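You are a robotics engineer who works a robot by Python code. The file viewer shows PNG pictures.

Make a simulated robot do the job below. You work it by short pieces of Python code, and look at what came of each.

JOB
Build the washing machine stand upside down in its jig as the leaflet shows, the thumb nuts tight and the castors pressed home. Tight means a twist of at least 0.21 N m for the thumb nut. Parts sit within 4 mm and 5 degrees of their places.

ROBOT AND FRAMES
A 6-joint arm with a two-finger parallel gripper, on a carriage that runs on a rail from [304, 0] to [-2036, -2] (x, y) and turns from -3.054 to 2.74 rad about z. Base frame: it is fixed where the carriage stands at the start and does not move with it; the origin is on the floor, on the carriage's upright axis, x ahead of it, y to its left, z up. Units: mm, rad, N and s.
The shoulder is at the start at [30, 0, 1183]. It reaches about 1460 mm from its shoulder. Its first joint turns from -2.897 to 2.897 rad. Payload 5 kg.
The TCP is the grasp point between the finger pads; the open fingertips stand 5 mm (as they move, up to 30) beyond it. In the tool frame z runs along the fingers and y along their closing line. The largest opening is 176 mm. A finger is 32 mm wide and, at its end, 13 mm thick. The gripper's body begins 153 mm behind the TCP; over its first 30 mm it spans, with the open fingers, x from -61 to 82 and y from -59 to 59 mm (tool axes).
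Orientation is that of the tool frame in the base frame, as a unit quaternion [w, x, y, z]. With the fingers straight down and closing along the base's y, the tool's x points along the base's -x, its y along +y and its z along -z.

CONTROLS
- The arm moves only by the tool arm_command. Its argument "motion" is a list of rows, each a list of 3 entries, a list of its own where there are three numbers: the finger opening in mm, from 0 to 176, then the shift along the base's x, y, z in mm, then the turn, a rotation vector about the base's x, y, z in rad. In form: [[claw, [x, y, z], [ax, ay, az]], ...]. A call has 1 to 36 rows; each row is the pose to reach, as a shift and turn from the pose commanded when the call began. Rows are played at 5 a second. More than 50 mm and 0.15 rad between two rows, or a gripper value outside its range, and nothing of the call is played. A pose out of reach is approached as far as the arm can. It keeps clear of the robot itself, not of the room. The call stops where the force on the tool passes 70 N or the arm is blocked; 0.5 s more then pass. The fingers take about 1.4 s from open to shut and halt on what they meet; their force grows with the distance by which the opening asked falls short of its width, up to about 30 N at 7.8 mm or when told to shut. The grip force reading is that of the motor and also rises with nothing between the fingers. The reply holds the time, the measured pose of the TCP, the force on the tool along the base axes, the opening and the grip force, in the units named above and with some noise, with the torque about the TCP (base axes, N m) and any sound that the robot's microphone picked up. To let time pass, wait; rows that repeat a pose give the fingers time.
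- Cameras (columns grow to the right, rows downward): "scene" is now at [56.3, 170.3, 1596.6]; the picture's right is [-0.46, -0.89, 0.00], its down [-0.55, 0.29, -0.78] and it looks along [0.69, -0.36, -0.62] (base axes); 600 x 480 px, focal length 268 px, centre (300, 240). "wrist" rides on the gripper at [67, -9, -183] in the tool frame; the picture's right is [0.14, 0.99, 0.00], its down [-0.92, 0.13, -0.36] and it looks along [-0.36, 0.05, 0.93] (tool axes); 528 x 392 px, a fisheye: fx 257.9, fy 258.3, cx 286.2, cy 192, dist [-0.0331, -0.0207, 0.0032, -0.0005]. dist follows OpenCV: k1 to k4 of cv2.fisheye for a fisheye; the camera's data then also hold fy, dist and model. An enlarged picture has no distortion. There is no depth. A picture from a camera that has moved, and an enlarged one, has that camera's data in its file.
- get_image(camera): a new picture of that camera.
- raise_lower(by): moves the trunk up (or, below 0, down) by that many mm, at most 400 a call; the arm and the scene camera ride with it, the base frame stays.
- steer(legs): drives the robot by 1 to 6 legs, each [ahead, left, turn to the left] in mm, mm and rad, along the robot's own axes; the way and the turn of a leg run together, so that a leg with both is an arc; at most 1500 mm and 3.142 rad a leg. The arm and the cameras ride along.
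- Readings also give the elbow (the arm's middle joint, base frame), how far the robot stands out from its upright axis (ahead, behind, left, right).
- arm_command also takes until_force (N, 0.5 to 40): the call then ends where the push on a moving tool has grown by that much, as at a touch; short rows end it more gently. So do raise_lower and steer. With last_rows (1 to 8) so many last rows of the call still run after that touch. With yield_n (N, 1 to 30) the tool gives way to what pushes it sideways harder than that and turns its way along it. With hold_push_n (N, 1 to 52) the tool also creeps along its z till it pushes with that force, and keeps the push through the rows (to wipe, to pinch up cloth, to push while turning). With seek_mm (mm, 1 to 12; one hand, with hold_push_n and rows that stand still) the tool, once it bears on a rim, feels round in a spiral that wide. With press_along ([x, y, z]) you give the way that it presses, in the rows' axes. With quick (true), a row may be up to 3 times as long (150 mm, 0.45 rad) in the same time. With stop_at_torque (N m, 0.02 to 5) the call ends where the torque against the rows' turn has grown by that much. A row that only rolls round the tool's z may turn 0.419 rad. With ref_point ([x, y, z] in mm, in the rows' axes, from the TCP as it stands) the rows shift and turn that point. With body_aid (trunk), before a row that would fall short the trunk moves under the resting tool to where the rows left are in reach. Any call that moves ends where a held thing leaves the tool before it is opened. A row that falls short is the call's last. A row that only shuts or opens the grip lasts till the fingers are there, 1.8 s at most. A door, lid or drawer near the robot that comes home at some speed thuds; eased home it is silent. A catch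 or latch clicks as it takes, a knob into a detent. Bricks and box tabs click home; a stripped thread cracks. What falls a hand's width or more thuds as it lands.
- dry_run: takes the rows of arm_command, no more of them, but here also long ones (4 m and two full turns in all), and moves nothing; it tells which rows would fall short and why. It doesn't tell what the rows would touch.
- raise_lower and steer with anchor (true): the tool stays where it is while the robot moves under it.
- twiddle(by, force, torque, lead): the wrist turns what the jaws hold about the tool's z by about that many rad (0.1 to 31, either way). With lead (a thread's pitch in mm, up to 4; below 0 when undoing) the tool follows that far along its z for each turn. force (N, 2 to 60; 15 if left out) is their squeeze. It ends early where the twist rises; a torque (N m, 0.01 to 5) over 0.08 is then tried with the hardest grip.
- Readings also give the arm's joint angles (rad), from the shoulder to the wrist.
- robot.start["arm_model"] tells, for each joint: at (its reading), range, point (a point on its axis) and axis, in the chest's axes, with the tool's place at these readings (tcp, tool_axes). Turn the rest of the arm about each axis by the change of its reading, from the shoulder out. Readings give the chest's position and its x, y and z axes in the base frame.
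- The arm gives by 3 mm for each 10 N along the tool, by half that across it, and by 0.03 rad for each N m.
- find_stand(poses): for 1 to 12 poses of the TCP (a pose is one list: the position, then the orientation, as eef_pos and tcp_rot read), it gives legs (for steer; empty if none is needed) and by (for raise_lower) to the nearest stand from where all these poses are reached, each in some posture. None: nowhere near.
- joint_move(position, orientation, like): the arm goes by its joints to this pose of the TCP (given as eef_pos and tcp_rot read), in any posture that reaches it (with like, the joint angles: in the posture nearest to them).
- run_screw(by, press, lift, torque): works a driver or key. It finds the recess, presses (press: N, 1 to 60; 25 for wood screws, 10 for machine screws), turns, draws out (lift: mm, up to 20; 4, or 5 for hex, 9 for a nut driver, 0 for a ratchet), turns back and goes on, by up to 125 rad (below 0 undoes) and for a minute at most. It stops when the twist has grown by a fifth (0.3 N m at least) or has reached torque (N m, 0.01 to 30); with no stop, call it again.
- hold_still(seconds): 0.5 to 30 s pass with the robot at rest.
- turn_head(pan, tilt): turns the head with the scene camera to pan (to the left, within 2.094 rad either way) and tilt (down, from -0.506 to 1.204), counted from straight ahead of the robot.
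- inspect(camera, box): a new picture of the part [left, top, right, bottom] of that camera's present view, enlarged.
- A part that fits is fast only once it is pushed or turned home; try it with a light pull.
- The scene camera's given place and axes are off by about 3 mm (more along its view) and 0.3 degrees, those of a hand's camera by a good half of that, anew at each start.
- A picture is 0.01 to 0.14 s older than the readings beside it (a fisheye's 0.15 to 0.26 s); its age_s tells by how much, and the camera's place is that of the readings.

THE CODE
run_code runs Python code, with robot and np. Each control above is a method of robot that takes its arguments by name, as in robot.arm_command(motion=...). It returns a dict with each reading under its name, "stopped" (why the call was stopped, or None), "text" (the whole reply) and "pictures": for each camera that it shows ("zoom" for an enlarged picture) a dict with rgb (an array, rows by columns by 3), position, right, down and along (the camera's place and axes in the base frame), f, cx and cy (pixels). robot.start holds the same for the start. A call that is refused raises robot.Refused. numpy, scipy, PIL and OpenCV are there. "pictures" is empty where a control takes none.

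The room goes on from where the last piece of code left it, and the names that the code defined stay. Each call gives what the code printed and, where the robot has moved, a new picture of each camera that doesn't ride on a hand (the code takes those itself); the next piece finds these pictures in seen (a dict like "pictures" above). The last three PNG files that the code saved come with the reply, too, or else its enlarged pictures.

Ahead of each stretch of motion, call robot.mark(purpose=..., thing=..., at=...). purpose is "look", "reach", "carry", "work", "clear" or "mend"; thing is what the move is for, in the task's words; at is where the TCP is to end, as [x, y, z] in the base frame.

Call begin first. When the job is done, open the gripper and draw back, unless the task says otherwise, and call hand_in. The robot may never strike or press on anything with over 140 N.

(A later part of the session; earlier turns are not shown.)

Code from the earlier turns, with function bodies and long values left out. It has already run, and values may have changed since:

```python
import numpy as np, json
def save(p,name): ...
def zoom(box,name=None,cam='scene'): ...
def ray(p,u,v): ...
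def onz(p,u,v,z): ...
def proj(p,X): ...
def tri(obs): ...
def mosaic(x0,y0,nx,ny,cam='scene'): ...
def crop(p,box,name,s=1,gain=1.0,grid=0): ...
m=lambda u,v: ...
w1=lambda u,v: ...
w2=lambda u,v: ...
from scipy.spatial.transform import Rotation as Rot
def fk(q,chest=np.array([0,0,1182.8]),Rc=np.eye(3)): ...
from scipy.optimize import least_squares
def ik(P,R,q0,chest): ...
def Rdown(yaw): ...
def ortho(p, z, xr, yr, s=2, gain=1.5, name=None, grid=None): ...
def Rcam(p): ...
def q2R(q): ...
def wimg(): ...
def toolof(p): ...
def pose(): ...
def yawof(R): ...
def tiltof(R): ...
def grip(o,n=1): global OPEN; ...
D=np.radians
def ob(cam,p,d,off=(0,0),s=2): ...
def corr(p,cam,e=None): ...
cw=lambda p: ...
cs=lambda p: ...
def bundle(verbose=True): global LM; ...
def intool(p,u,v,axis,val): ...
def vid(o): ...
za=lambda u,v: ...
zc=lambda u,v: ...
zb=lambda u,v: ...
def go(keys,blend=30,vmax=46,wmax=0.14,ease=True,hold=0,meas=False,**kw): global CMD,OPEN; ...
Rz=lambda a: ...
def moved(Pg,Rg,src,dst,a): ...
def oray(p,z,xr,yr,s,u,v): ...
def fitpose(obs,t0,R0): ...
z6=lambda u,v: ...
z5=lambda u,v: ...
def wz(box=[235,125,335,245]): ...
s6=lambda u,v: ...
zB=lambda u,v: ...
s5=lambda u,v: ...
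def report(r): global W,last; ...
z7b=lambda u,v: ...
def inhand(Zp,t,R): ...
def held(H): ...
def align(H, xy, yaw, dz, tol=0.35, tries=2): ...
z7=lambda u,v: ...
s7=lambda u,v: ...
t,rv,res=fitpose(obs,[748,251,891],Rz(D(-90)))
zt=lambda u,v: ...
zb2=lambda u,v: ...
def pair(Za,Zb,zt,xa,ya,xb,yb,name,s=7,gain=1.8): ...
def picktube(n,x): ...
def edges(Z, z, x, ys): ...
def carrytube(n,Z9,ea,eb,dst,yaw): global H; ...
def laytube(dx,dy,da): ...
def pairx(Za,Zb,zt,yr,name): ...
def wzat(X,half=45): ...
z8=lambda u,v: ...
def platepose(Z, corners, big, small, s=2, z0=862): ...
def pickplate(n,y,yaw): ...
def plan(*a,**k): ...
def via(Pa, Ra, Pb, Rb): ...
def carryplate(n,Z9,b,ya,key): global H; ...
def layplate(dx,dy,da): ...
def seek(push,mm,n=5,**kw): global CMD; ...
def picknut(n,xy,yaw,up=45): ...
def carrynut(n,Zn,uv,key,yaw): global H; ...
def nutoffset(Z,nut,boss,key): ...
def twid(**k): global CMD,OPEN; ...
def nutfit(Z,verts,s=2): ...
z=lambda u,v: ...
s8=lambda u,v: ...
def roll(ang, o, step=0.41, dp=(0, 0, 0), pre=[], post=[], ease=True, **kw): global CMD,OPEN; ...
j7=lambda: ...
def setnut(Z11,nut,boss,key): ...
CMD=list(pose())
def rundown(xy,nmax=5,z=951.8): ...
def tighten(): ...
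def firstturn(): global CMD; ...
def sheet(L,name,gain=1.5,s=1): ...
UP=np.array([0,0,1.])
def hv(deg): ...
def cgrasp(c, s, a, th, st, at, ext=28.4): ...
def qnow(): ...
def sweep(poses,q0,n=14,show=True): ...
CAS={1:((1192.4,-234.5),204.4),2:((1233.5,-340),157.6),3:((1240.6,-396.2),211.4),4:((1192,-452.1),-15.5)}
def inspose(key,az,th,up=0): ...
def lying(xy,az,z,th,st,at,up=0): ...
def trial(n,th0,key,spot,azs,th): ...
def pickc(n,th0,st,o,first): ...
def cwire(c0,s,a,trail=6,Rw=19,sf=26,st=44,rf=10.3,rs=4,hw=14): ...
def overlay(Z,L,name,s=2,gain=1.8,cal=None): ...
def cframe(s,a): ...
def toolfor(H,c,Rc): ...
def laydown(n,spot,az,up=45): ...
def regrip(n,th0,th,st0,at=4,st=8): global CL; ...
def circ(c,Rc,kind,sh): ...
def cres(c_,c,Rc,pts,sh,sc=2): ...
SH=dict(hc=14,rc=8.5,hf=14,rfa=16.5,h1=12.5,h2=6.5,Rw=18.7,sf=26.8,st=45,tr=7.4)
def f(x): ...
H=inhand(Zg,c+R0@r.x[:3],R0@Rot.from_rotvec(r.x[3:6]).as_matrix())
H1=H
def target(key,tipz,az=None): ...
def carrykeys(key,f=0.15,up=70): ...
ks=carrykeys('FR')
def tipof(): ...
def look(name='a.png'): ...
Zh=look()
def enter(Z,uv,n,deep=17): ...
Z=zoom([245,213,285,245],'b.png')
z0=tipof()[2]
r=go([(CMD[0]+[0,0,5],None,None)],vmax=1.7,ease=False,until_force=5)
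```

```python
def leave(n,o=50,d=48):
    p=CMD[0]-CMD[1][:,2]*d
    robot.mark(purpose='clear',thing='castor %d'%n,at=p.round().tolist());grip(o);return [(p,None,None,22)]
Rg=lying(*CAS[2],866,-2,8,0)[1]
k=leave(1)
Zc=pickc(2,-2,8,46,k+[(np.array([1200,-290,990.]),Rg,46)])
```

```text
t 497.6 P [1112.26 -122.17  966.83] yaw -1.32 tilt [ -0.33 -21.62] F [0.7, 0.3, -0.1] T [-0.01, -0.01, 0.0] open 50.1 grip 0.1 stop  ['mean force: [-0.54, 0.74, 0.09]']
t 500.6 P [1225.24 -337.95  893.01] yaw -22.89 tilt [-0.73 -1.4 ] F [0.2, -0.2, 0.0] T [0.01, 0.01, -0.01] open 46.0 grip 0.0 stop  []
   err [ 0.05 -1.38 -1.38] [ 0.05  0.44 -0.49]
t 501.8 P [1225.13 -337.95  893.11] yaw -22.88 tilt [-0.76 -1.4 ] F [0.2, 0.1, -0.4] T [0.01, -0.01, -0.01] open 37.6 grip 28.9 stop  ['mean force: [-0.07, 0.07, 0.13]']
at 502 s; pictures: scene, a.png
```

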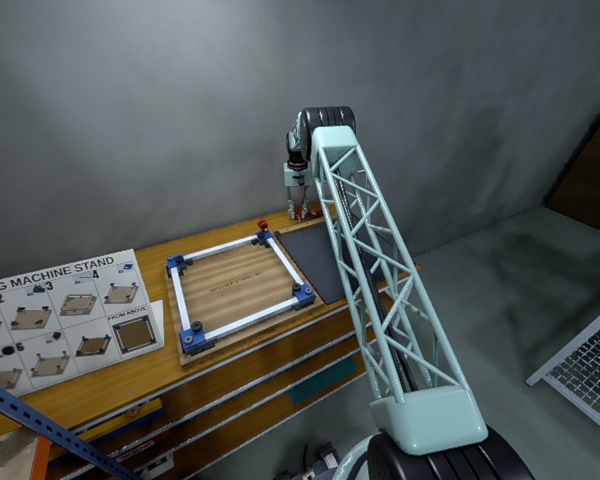

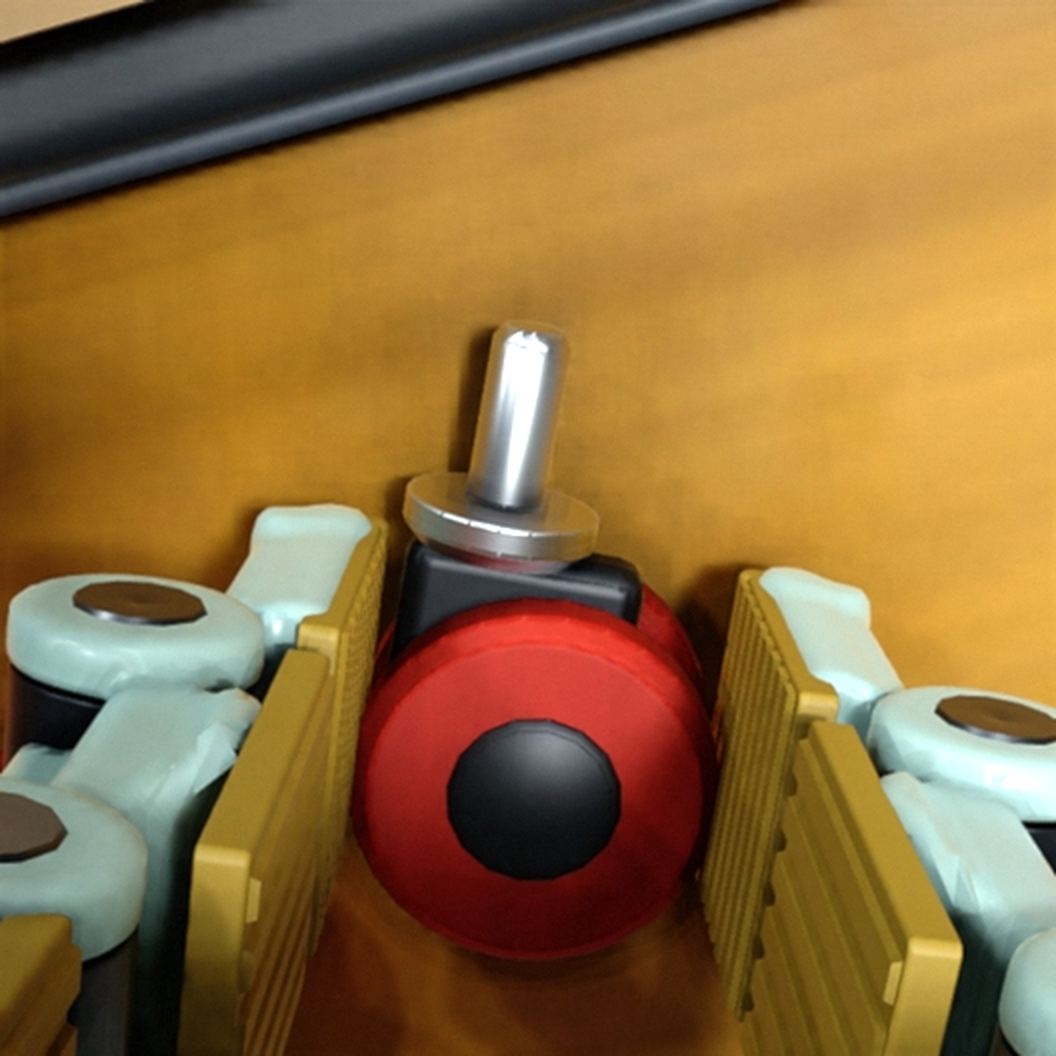

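```python
def inpose(Z,hub,base,tip):
    global H
    c=cw(Z);h=onz(c,hub[0]/2,hub[1]/2,880.3);b=onz(c,base[0]/2,base[1]/2,865.5);t=onz(c,tip[0]/2,tip[1]/2,865.5)
    s=(t-b)/np.linalg.norm(t-b);print('az from stem',np.degrees(np.arctan2(s[1],s[0]))%360)
    d=t-h;a=np.degrees(np.arctan2(d[1],d[0])-np.arctan2(7.4,44.5));print('az from hub-tip',a%360,'len',np.hypot(*d[:2]))
    s=hv(a);c0=np.array([h[0],h[1],865.7]);H=inhand(Z,c0,cframe(s,UP));print(c0,H[0]);overlay(Z,cwire(c0,s,UP),'a.png')
inpose(Zc,(534,799),(506,498),(532,330))
trial(2,-2,'NR',(900,-280),110,66)
trial(2,-2,'NR',(820,-260),125,66)
trial(2,-2,'NR',(900,-260),85,66)
```

```text
az from stem 156.17340684224197
az from hub-tip 156.05713725107 len 43.57932557051597
[1230.75 -340.37  865.7 ] [-5.36  0.04 27.57]
2 NR (900, -280) 110 66
   [ 0.32  1.13  0.84 -0.    1.14  0.07] err 0.0
   [ 0.37  0.69  1.91 -0.05  0.52  0.9 ] err 0.0
   [ 0.37  0.75  1.92 -0.06  0.45  0.91] err 0.0
   [0.63 1.27 1.12 0.55 1.79 0.4 ] err 0.0
   [0.59 0.94 1.37 0.44 1.53 0.45] err 0.0
   [-0.04  0.47  2.32 -0.88  0.55  2.41] err 0.0
   [-0.04  0.55  2.34 -1.03  0.49  2.59] err 0.0
    0.0 [0.98 1.95 3.11 2.25 3.52 3.55] minj6 0.45 [2.23 0.79 0.23 1.83 0.21 0.42]
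      body [ 962. -452.  891.]
      body2 [ 996. -543.  935.]
      wrist [1018. -604.  970.]
2 NR (820, -260) 125 66
   [ 0.32  1.13  0.84 -0.    1.14  0.07] err 0.0
   [ 0.39  0.62  2.11 -0.05  0.38  0.62] err 0.0
   [ 0.39  0.68  2.12 -0.06  0.32  0.63] err 0.0
   [0.58 1.22 1.26 0.35 1.77 0.23] err 0.0
   [0.55 0.89 1.51 0.29 1.51 0.27] err 0.0
   [-0.04  0.47  2.32 -0.88  0.55  2.41] err 0.0
   [-0.04  0.55  2.34 -1.03  0.49  2.59] err 0.0
    0.0 [0.88 2.   3.23 1.85 3.74 3.32] minj6 0.32 [2.28 0.84 0.23 1.83 0.23 0.42]
      body [ 925. -410.  891.]
      body2 [ 981. -490.  935.]
      wrist [1018. -542.  970.]
2 NR (900, -260) 85 66
   [ 0.32  1.13  0.84 -0.    1.14  0.07] err 0.0
   [ 0.34  0.7   1.91 -0.07  0.53  1.38] err 0.0
   [ 0.34  0.75  1.92 -0.07  0.47  1.39] err 0.0
   [0.72 1.15 1.49 0.83 1.48 0.4 ] err 0.0
   [0.65 0.83 1.64 0.69 1.26 0.58] err 0.0
   [-0.04  0.47  2.32 -0.88  0.55  2.41] err 0.0
   [-0.04  0.55  2.34 -1.03  0.49  2.59] err 0.0
    0.0 [1.16 1.71 2.38 2.84 2.93 4.48] minj6 0.45 [2.14 0.89 0.23 1.83 0.53 0.42]
      body [ 884. -442.  891.]
      body2 [ 876. -539.  935.]
      wrist [ 870. -603.  970.]
at 502 s; pictures: a.png
```

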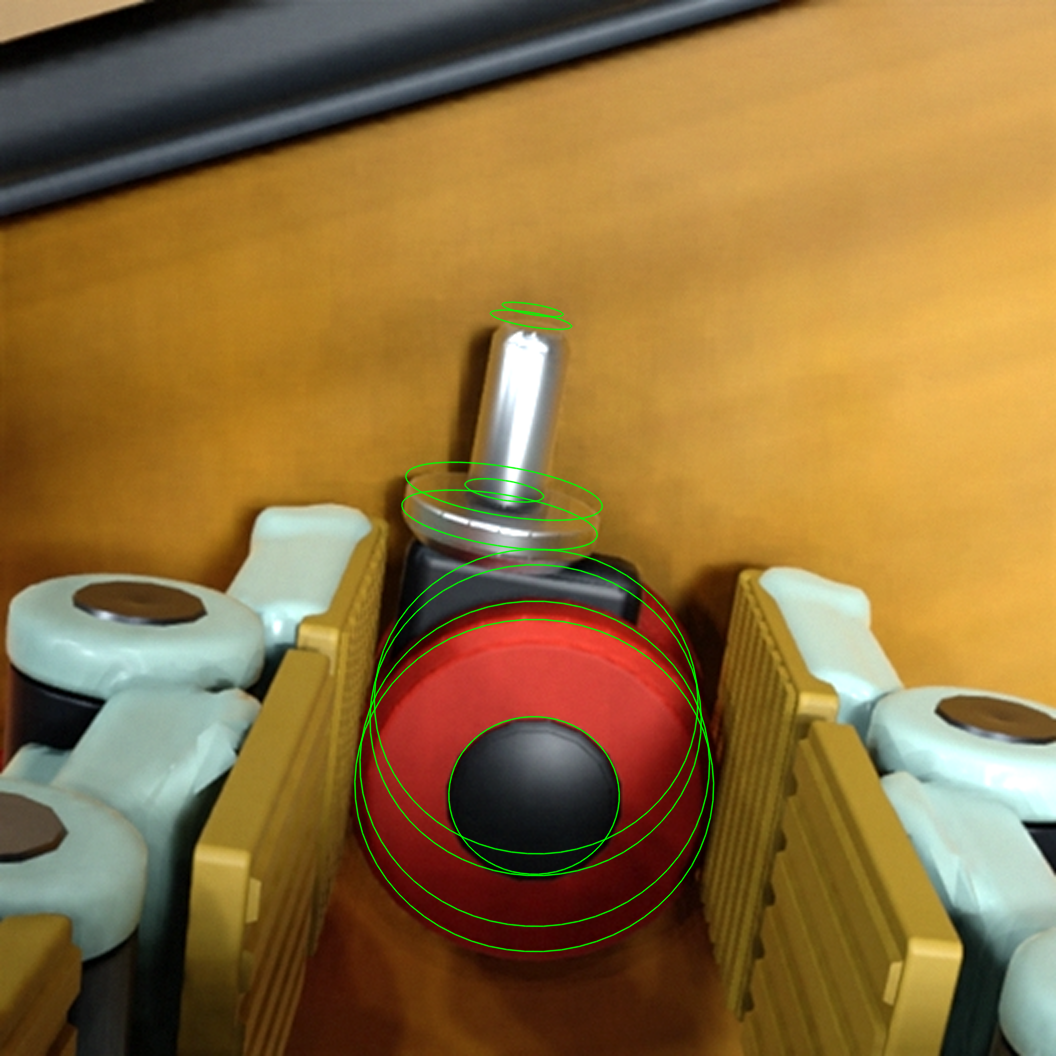

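```python
Zd=laydown(2,(860,-275),115)
crop(Zd,(0,0,528,528),'b.png',1,1.8)
cc=held(H)[0];assert abs(cc[2]-870.8)<2.5
Ze=regrip(2,-2,66,6,at=4.5)
```

```text
t 505.1 P [ 857.1  -269.08  901.64] yaw -64.30 tilt [-1.08 -0.66] F [-0.2, -0.7, 0.3] T [-0.02, 0.0, 0.01] open 37.6 grip 29.6 stop  []
   err [-0.24  0.4  -0.97] [ 0.42 -0.11 -0.36]
t 506.2 P [ 857.17 -270.25  898.53] yaw -64.20 tilt [-1.03 -0.71] F [0.3, -0.6, 0.9] T [0.0, -0.01, 0.0] open 37.6 grip 29.3 stop stopped in row 3: the force on the tool changed by as much as was asked; the commanded pos []
   err [0. 0. 0.] [0. 0. 0.]
castor [ 859.88 -275.56  871.08]
t 506.7 P [ 857.07 -270.27  898.47] yaw -64.20 tilt [-1.07 -0.71] F [0.4, -0.1, 0.6] T [0.02, -0.01, 0.01] open 51.8 grip 0.2 stop  ['mean force: [-0.42, -0.08, 0.2]']
t 509.7 P [ 867.33 -291.47  887.46] yaw -64.87 tilt [59.5  28.07] F [-0.8, -0.3, -0.3] T [-0.01, -0.01, -0.01] open 51.8 grip 0.1 stop  []
   err [-0.06  0.39  0.33] [-0.26  0.06  0.38]
at 510 s; pictures: scene, b.png, a.png
```

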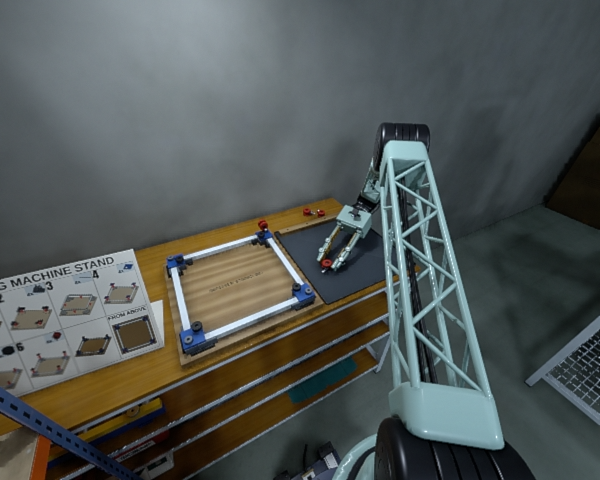

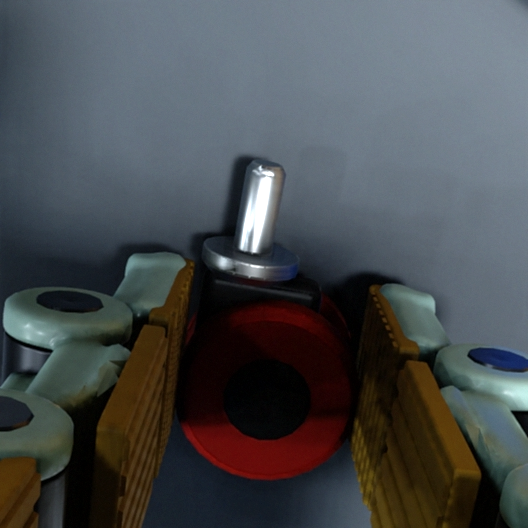

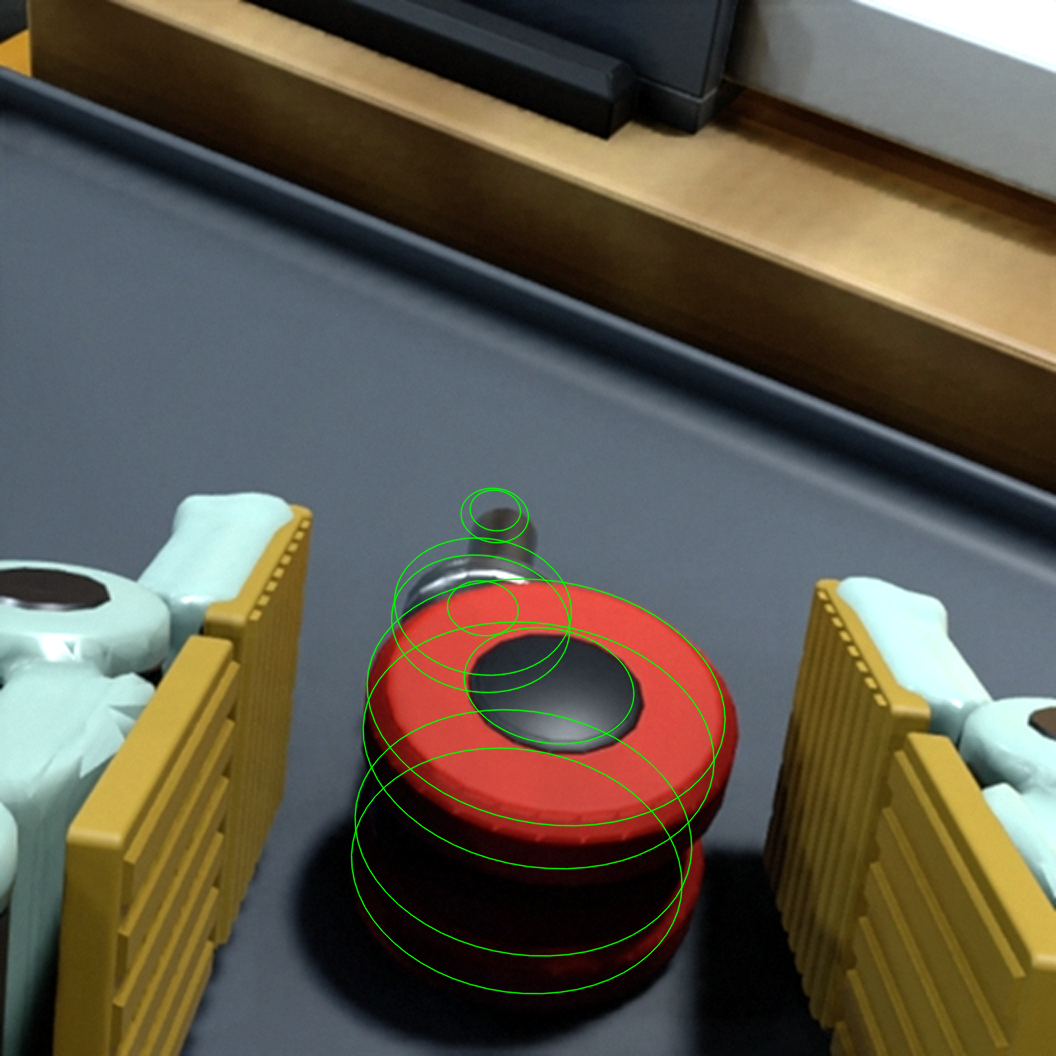

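```python
grip(27)
Zg=wz([245,135,325,215]);crop(Zg,(0,0,528,528),'b.png',2,2.2)
```

```text
t 510.5 P [ 867.21 -291.53  887.31] yaw -64.88 tilt [59.52 28.08] F [-0.3, -0.7, -0.1] T [0.01, -0.01, 0.05] open 37.5 grip 28.0 stop  ['mean force: [0.15, 0.04, -0.22]']
at 511 s; pictures: scene, b.png
```

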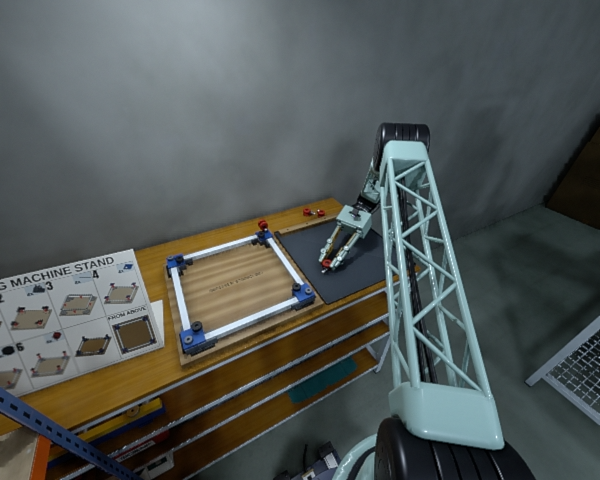

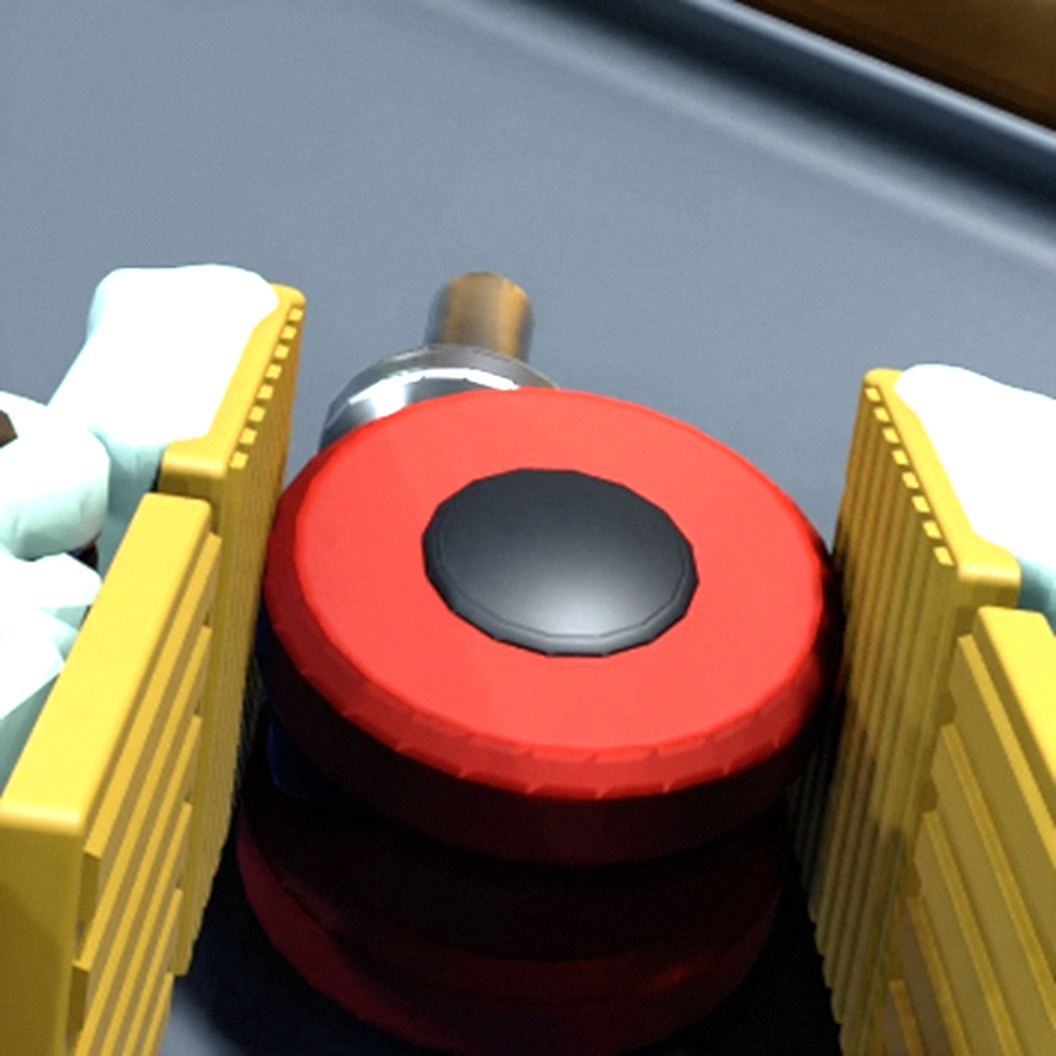

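```python
def fitheld(Zg,pts):
    global H
    cg=cw(Zg);c,s=CL;R0=cframe(s,UP);c=c+[0,0,-1]
    def f(x):
        Rc=R0@Rot.from_rotvec(x[3:6]).as_matrix()
        return np.r_[cres(cg,c+R0@x[:3],Rc,pts,SH)/0.15,x[:3]/1.2,x[3:6]/D([1,1.5,3])]
    r=least_squares(f,np.zeros(6),x_scale=[1,1,1,.02,.02,.02]);print(r.x[:3],np.degrees(r.x[3:]),'rms',np.std(r.fun[:-6])*0.15)
    assert np.abs(r.x[:3]).max()<3 and np.abs(r.x[3:]).max()<D(5)
    H=inhand(Zg,c+R0@r.x[:3],R0@Rot.from_rotvec(r.x[3:]).as_matrix());print(H[0])
fitheld(Zg,{'cap':[(422,545),(698,580),(550,468),(580,657),(460,487),(670,632),(645,492),(470,622)],
'face':[(296,545),(822,605),(580,747),(400,695),(740,708)],'t1':[(590,798),(470,778),(400,748),(690,787),(770,752)],
't2':[(580,864),(480,848),(690,848)],'fl':[(460,345),(400,353),(350,380),(520,360)],'tip':[(482,272),(448,284),(515,284)]})
ks=carrykeys('NR',f=0.3,up=100);res=sweep([tuple(CMD)]+[k[:2] for k in ks],qnow(),n=30);print(res[1:])
```

```text
[-3.16  0.06  1.48] [-0.17  1.08 -1.14] rms 0.17251158992901292
Traceback (most recent call last):
  File "code138", line 10, in <module>
    fitheld(Zg,{'cap':[(422,545),(698,580),(550,468),(580,657),(460,487),(670,632),(645,492),(470,622)],
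    ~~~~~~~^^^^^^^^^^^^^^^^^^^^^^^^^^^^^^^^^^^^^^^^^^^^^^^^^^^^^^^^^^^^^^^^^^^^^^^^^^^^^^^^^^^^^^^^^^^^^
  File "code138", line 8, in fitheld
    assert np.abs(r.x[:3]).max()<3 and np.abs(r.x[3:]).max()<D(5)
           ^^^^^^^^^^^^^^^^^^^^^^^^^^^^^^^^^^^^^^^^^^^^^^^^^^^^^^
AssertionError
at 511 s; pictures: none, as the robot has not moved
```

```python
c,s=CL;print(c)
print('Zd',onz(cw(Zd),267,399.5,885.3),'Ze',onz(cw(Ze),555/2,692/2,885.3),'Zg',onz(cw(Zg),560/2,562/2,885.3))
print(tri([(cw(Zd),267,399.5),(cw(Ze),555/2,692/2)]),tri([(cw(Zd),267,399.5),(cw(Zg),560/2,562/2)]))
Zs=zoom([308,248,348,280]);overlay(Zs,cwire(c,s,UP),'a.png',cal=cs,gain=2.2)
for nm,Z,a,b in [('1',H1,0,0)]: print(H1[0])
```

```text
[ 859.88 -275.56  871.08]
Zd [ 859.93 -275.81  885.3 ] Ze [ 860.98 -276.47  885.3 ] Zg [ 860.46 -277.11  885.3 ]
(array([ 860.4 , -275.91,  884.6 ]), [0.3, 0.3]) (array([ 860.11, -276.13,  884.37]), [0.0, 0.0])
[-5.94  0.5  21.68]
at 511 s; pictures: a.png
```

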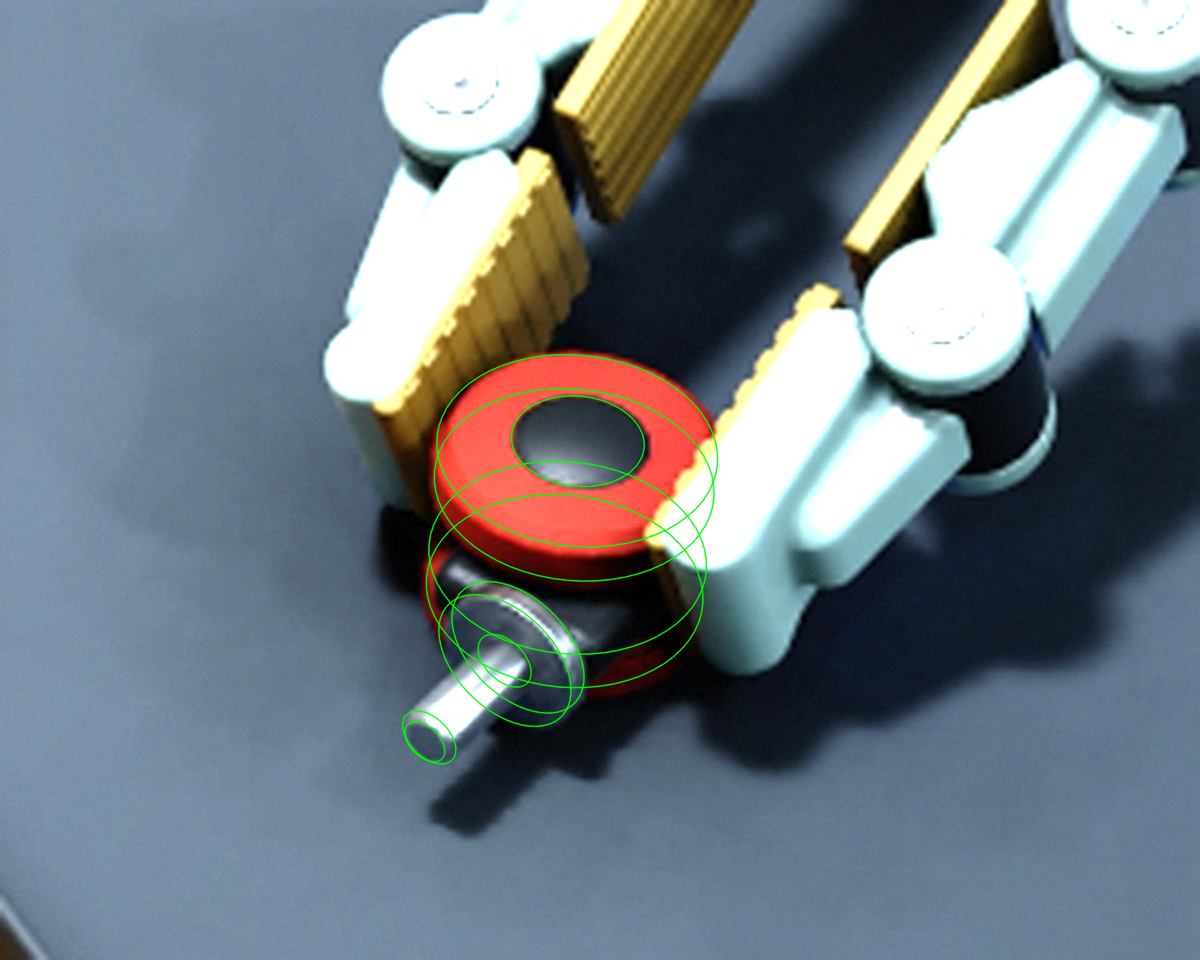

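```python
def fitheld(Zg,pts):
    global H
    cg=cw(Zg);c,s=CL;R0=cframe(s,UP);c=c+[0,0,-1]
    def f(x):
        Rc=R0@Rot.from_rotvec(x[3:6]).as_matrix();sh=dict(SH)
        for k in ('rc','rfa','Rw'): sh[k]=SH[k]*(1+x[6])
        return np.r_[cres(cg,c+R0@x[:3],Rc,pts,sh)/0.2,x[:3]/0.5,x[3:6]/D([1,1.5,3]),x[6]/0.03]
    r=least_squares(f,np.zeros(7),x_scale=[1,1,1,.02,.02,.02,.02]);print(r.x[:3],np.degrees(r.x[3:6]),r.x[6],'rms',np.std(r.fun[:-7])*0.2)
    assert np.abs(r.x[:3]).max()<3 and np.abs(r.x[3:6]).max()<D(5)
    H=inhand(Zg,c+R0@r.x[:3],R0@Rot.from_rotvec(r.x[3:6]).as_matrix());print(H[0])
fitheld(Zg,{'cap':[(422,545),(698,580),(550,468),(580,657),(460,487),(670,632),(645,492),(470,622)],
'face':[(296,545),(822,605),(580,747),(400,695),(740,708)],'t1':[(590,798),(470,778),(400,748),(690,787),(770,752)],
't2':[(580,864),(480,848),(690,848)],'fl':[(460,345),(400,353),(350,380),(520,360)],'tip':[(482,272),(448,284),(515,284)]})
ks=carrykeys('NR',f=0.3,up=100);res=sweep([tuple(CMD)]+[k[:2] for k in ks],qnow(),n=30);print(res[1:])
assert res[1]<1 and res[3]>0.15
robot.mark(purpose='carry',thing='castor 2',at=ks[-1][0].round().tolist())
go(ks,blend=20,hold=2)
Zh=look()
```

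```text
[-0.66 -0.01 -0.61] [ 0.01  0.86 -1.01] 0.022672687641157548 rms 0.16813363210745447
[-9.35  0.21 22.74]
   [0.63 1.22 1.21 0.47 1.79 0.33] err 0.0
   [0.58 0.89 1.5  0.36 1.37 0.52] err 0.0
   [-0.04  0.45  2.29 -0.79  0.59  2.31] err 0.0
   [-0.04  0.51  2.31 -0.88  0.54  2.42] err 0.0
(np.float64(1.3430792780489558e-12), array([0.67, 0.84, 1.11, 1.36, 1.37, 2.09]), np.float64(0.5308786365473487), array([2.23, 0.82, 0.26, 1.98, 0.22, 0.58]))
t 514.5 P [ 753.49 -112.21  987.66] yaw -90.59 tilt [-23.23   1.97] F [0.2, -0.7, -0.4] T [-0.01, -0.02, 0.04] open 37.5 grip 27.9 stop  ['mean force: [-0.21, 0.05, -0.47]']
   err [-0.46  0.4  -0.52] [ 0.08  0.37 -0.44]
tip [ 745.31 -129.65  925.51] stem tilt [-0.37  0.08]
at 515 s; pictures: scene, a.png
```

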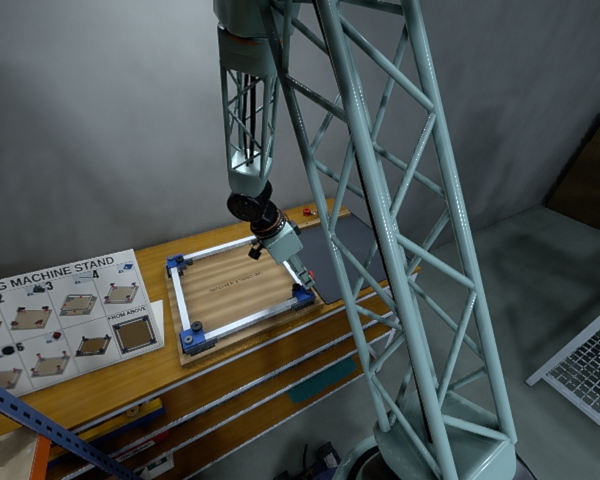

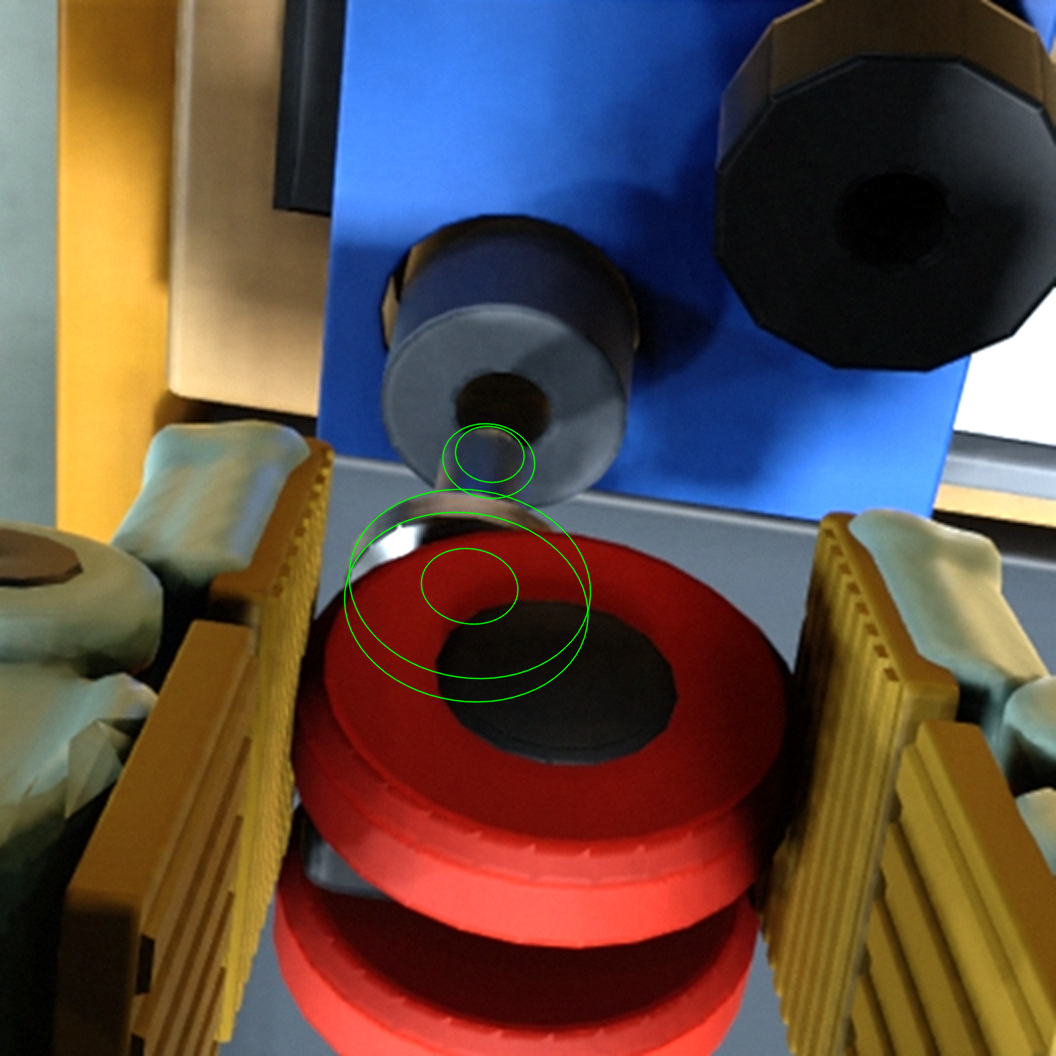

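```python
Zi=enter(Zh,(504,410),2,deep=16)
def home():
    z0=tipof()[2];r=go([(CMD[0]+[0,0,-12],None,None)],vmax=2,ease=False,until_force=20);print('sank',z0-tipof()[2]);return look()
if tipof()[2]<911: Zi=home()
Z=zoom([287,272,327,304]);crop(Z,(0,0,600,480),'b.png',1.7,2.2)
```

```text
hole [ 745.93 -128.74  920.  ] d [ 0.62  0.91 -5.51]
t 516.5 P [ 753.95 -112.33  967.17] yaw -90.59 tilt [-23.28   2.02] F [-0.3, -1.2, -0.5] T [-0.06, 0.06, -0.06] open 37.5 grip 27.9 stop  []
   err [-0.63 -0.63  0.5 ] [ 0.03  0.42 -0.44]
tip [ 745.7  -129.82  905.04] stem tilt [-0.42  0.03]
t 518.5 P [ 755.42 -110.27  963.45] yaw -90.52 tilt [-23.74   2.04] F [-0.8, -1.6, -0.1] T [-0.03, -0.03, -0.02] open 37.5 grip 27.6 stop stopped in row 7: the force on the tool changed by as much as was asked; the commanded pos ['heard: snap']
   err [0. 0. 0.] [0. 0. 0.]
sank 3.5654689773654127
tip [ 747.14 -128.27  901.47] stem tilt [-0.47 -0.43]
at 518 s; pictures: scene, a.png, b.png
```

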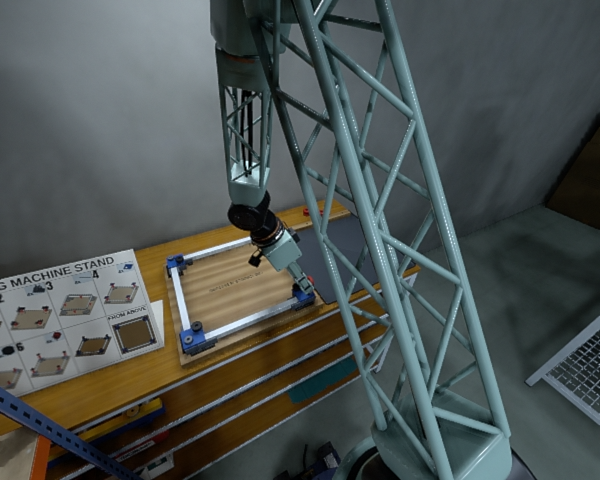

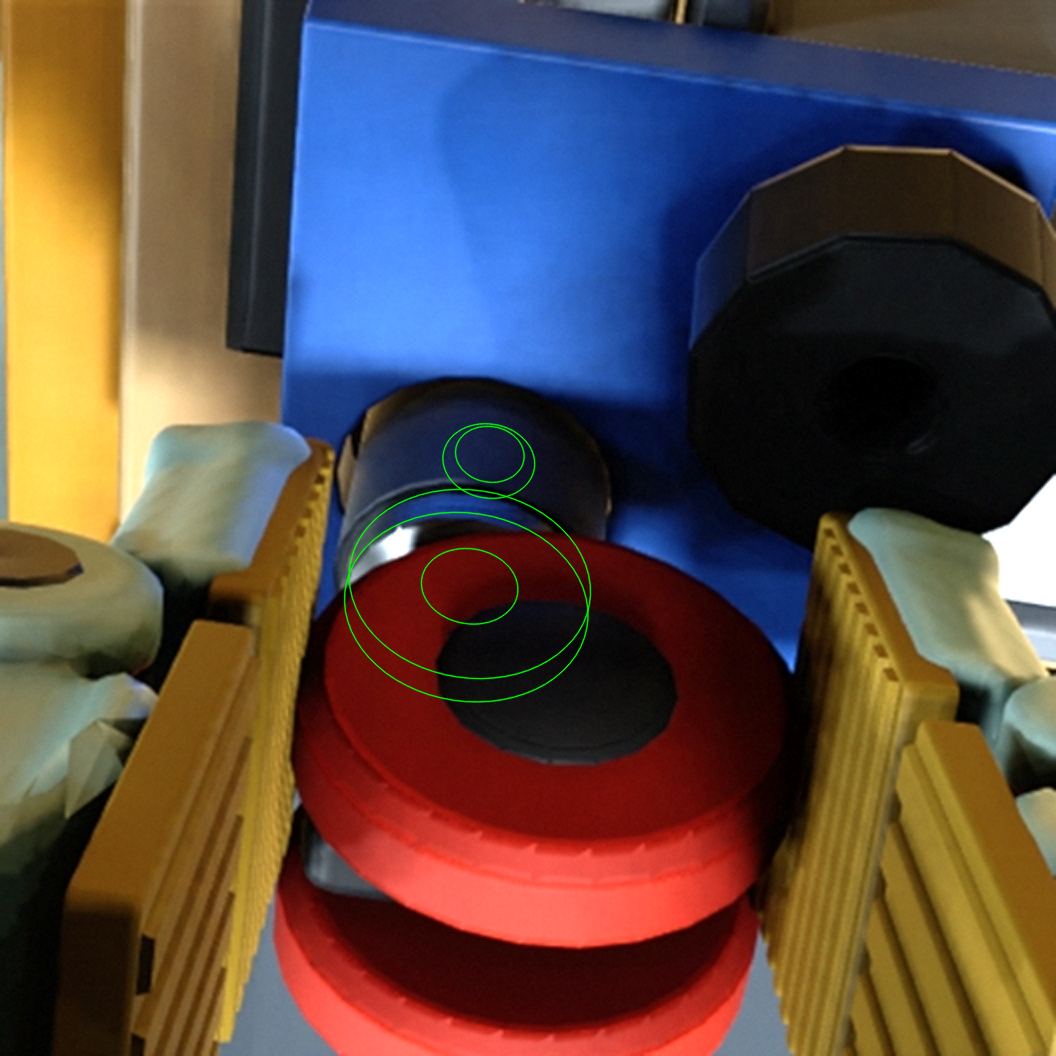

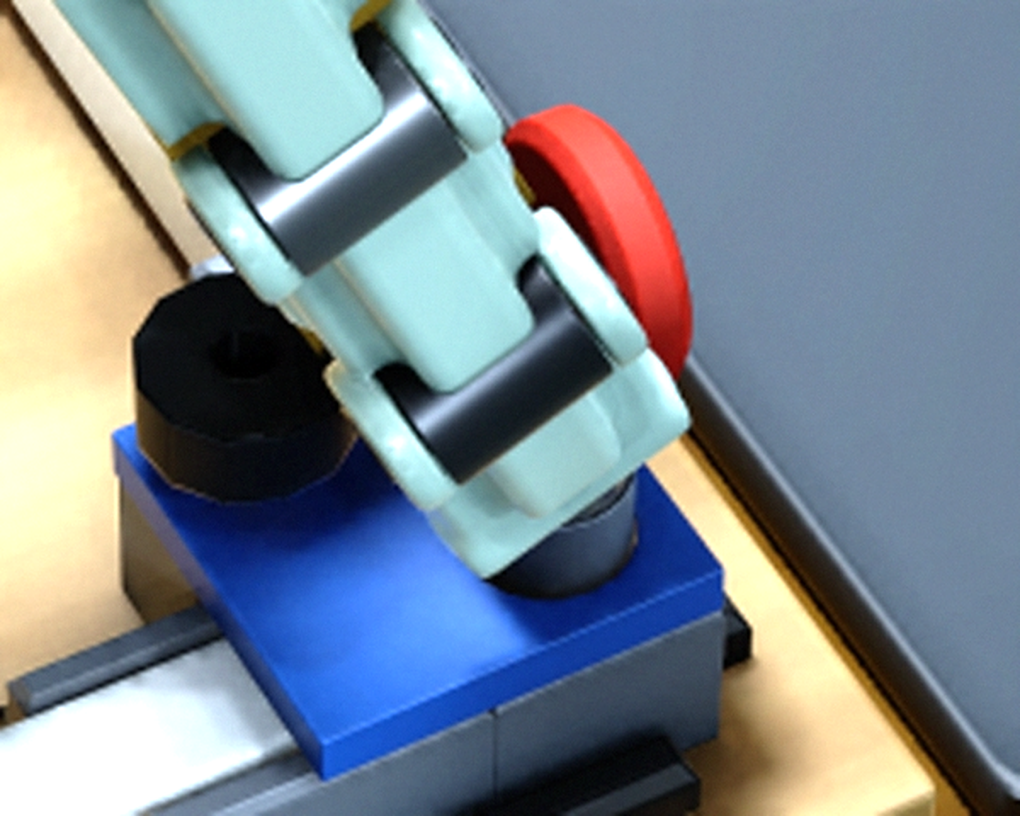

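```python
Rg=lying(*CAS[3],866,-6,3,0)[1]
k=leave(2)
Zc=pickc(3,-6,3,48,k+[(np.array([1170,-370,990.]),Rg,48)])
```

```text
t 519.0 P [ 755.72 -111.09  964.62] yaw -90.62 tilt [-23.42   1.86] F [0.2, 0.0, 1.1] T [0.03, 0.01, 0.02] open 50.7 grip 0.1 stop  ['mean force: [-0.46, 0.27, -0.13]']
t 524.3 P [1234.28 -399.41  895.05] yaw 31.52 tilt [ 3.23 -4.7 ] F [-1.1, 0.5, 1.0] T [0.02, -0.02, 0.02] open 48.0 grip 0.0 stop  []
   err [-1.23 -0.1   0.81] [0.1  0.41 0.12]
t 524.8 P [1234.3  -399.4   895.07] yaw 31.52 tilt [ 3.21 -4.74] F [-0.9, 0.1, -0.1] T [0.01, -0.01, -0.01] open 37.5 grip 24.9 stop  ['mean force: [0.02, 0.11, -0.12]']
at 525 s; pictures: scene, a.png
```

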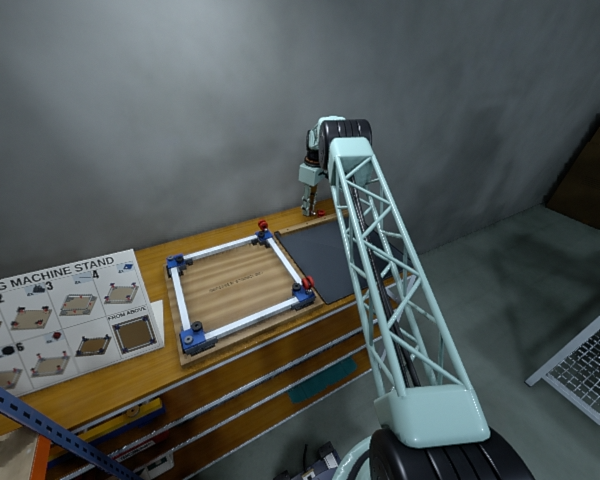

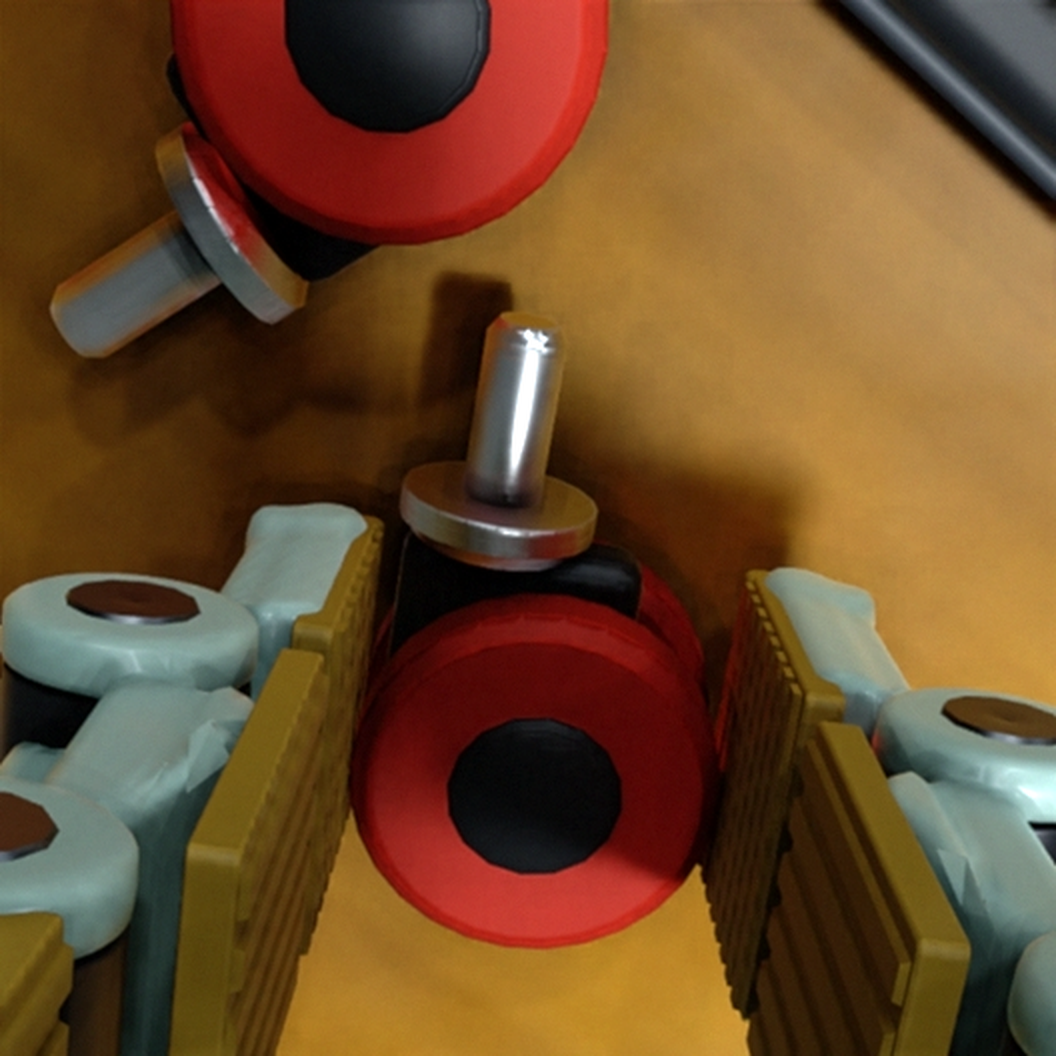

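```python
inpose(Zc,(535,795),(505,491),(527,322))
Z4=wzat([1205,-455,870],62);crop(Z4,(0,0,528,528),'c.png',2,1.8)
trial(3,-6,'FL',(960,-420),255,64)
Zd=laydown(3,(960,-420),255,up=48)
cc=held(H)[0];assert abs(cc[2]-870.8)<2.5
Ze=regrip(3,-6,64,3,at=3.5)
```

```text
az from stem 211.96629756238949
az from hub-tip 211.23151101589406 len 44.12267053303355
[1240.82 -395.14  865.7 ] [-4.82  0.1  30.  ]
3 FL (960, -420) 255 64
   [ 0.4   1.18  0.73  0.09  1.17 -0.98] err 0.0
   [ 0.56  0.84  1.55  0.14  0.79 -1.97] err 0.0
   [ 0.56  0.88  1.55  0.15  0.74 -1.98] err 0.0
   [ 0.14  1.1   1.61 -1.26  1.21 -0.46] err 0.0
   [ 0.22  0.82  1.66 -0.98  0.99 -0.83] err 0.0
   [-0.1   0.85  1.4   0.58  0.92 -1.84] err 0.0
   [-0.1   0.9   1.42  0.61  0.87 -1.88] err 0.0
    0.0 [1.   1.17 1.33 3.33 1.58 3.94] minj6 0.64 [2.3  0.84 0.7  1.6  0.79 1.02]
      body [1007. -244.  898.]
      body2 [1032. -152.  945.]
      wrist [1048.  -91.  982.]
t 527.9 P [ 959.08 -429.02  904.14] yaw 75.59 tilt [ 5.24 -0.73] F [-0.2, -0.9, -0.2] T [0.0, 0.01, -0.01] open 37.5 grip 24.4 stop  []
   err [ 0.83 -1.44 -0.43] [-0.37  0.46  0.3 ]
t 529.1 P [ 959.47 -427.43  899.68] yaw 75.69 tilt [ 5.26 -0.7 ] F [-0.3, -0.2, 0.7] T [0.0, 0.0, -0.02] open 37.5 grip 24.1 stop stopped in row 3: the force on the tool changed by as much as was asked; the commanded pos []
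   err [0. 0. 0.] [0. 0. 0.]
castor [ 960.93 -420.01  870.25]
t 529.8 P [ 959.49 -427.47  899.7 ] yaw 75.70 tilt [ 5.28 -0.71] F [0.0, 0.2, 0.8] T [0.03, 0.0, -0.01] open 52.4 grip 0.0 stop  ['mean force: [-0.06, -0.14, -0.05]']
t 532.7 P [ 963.56 -403.61  885.79] yaw 75.35 tilt [-61.75  15.9 ] F [0.1, 0.5, -0.4] T [0.01, -0.02, -0.03] open 52.4 grip 0.1 stop  []
   err [-1.79 -0.56 -0.4 ] [ 0.17 -0.31 -0.06]
at 533 s; pictures: scene, c.png, a.png
```

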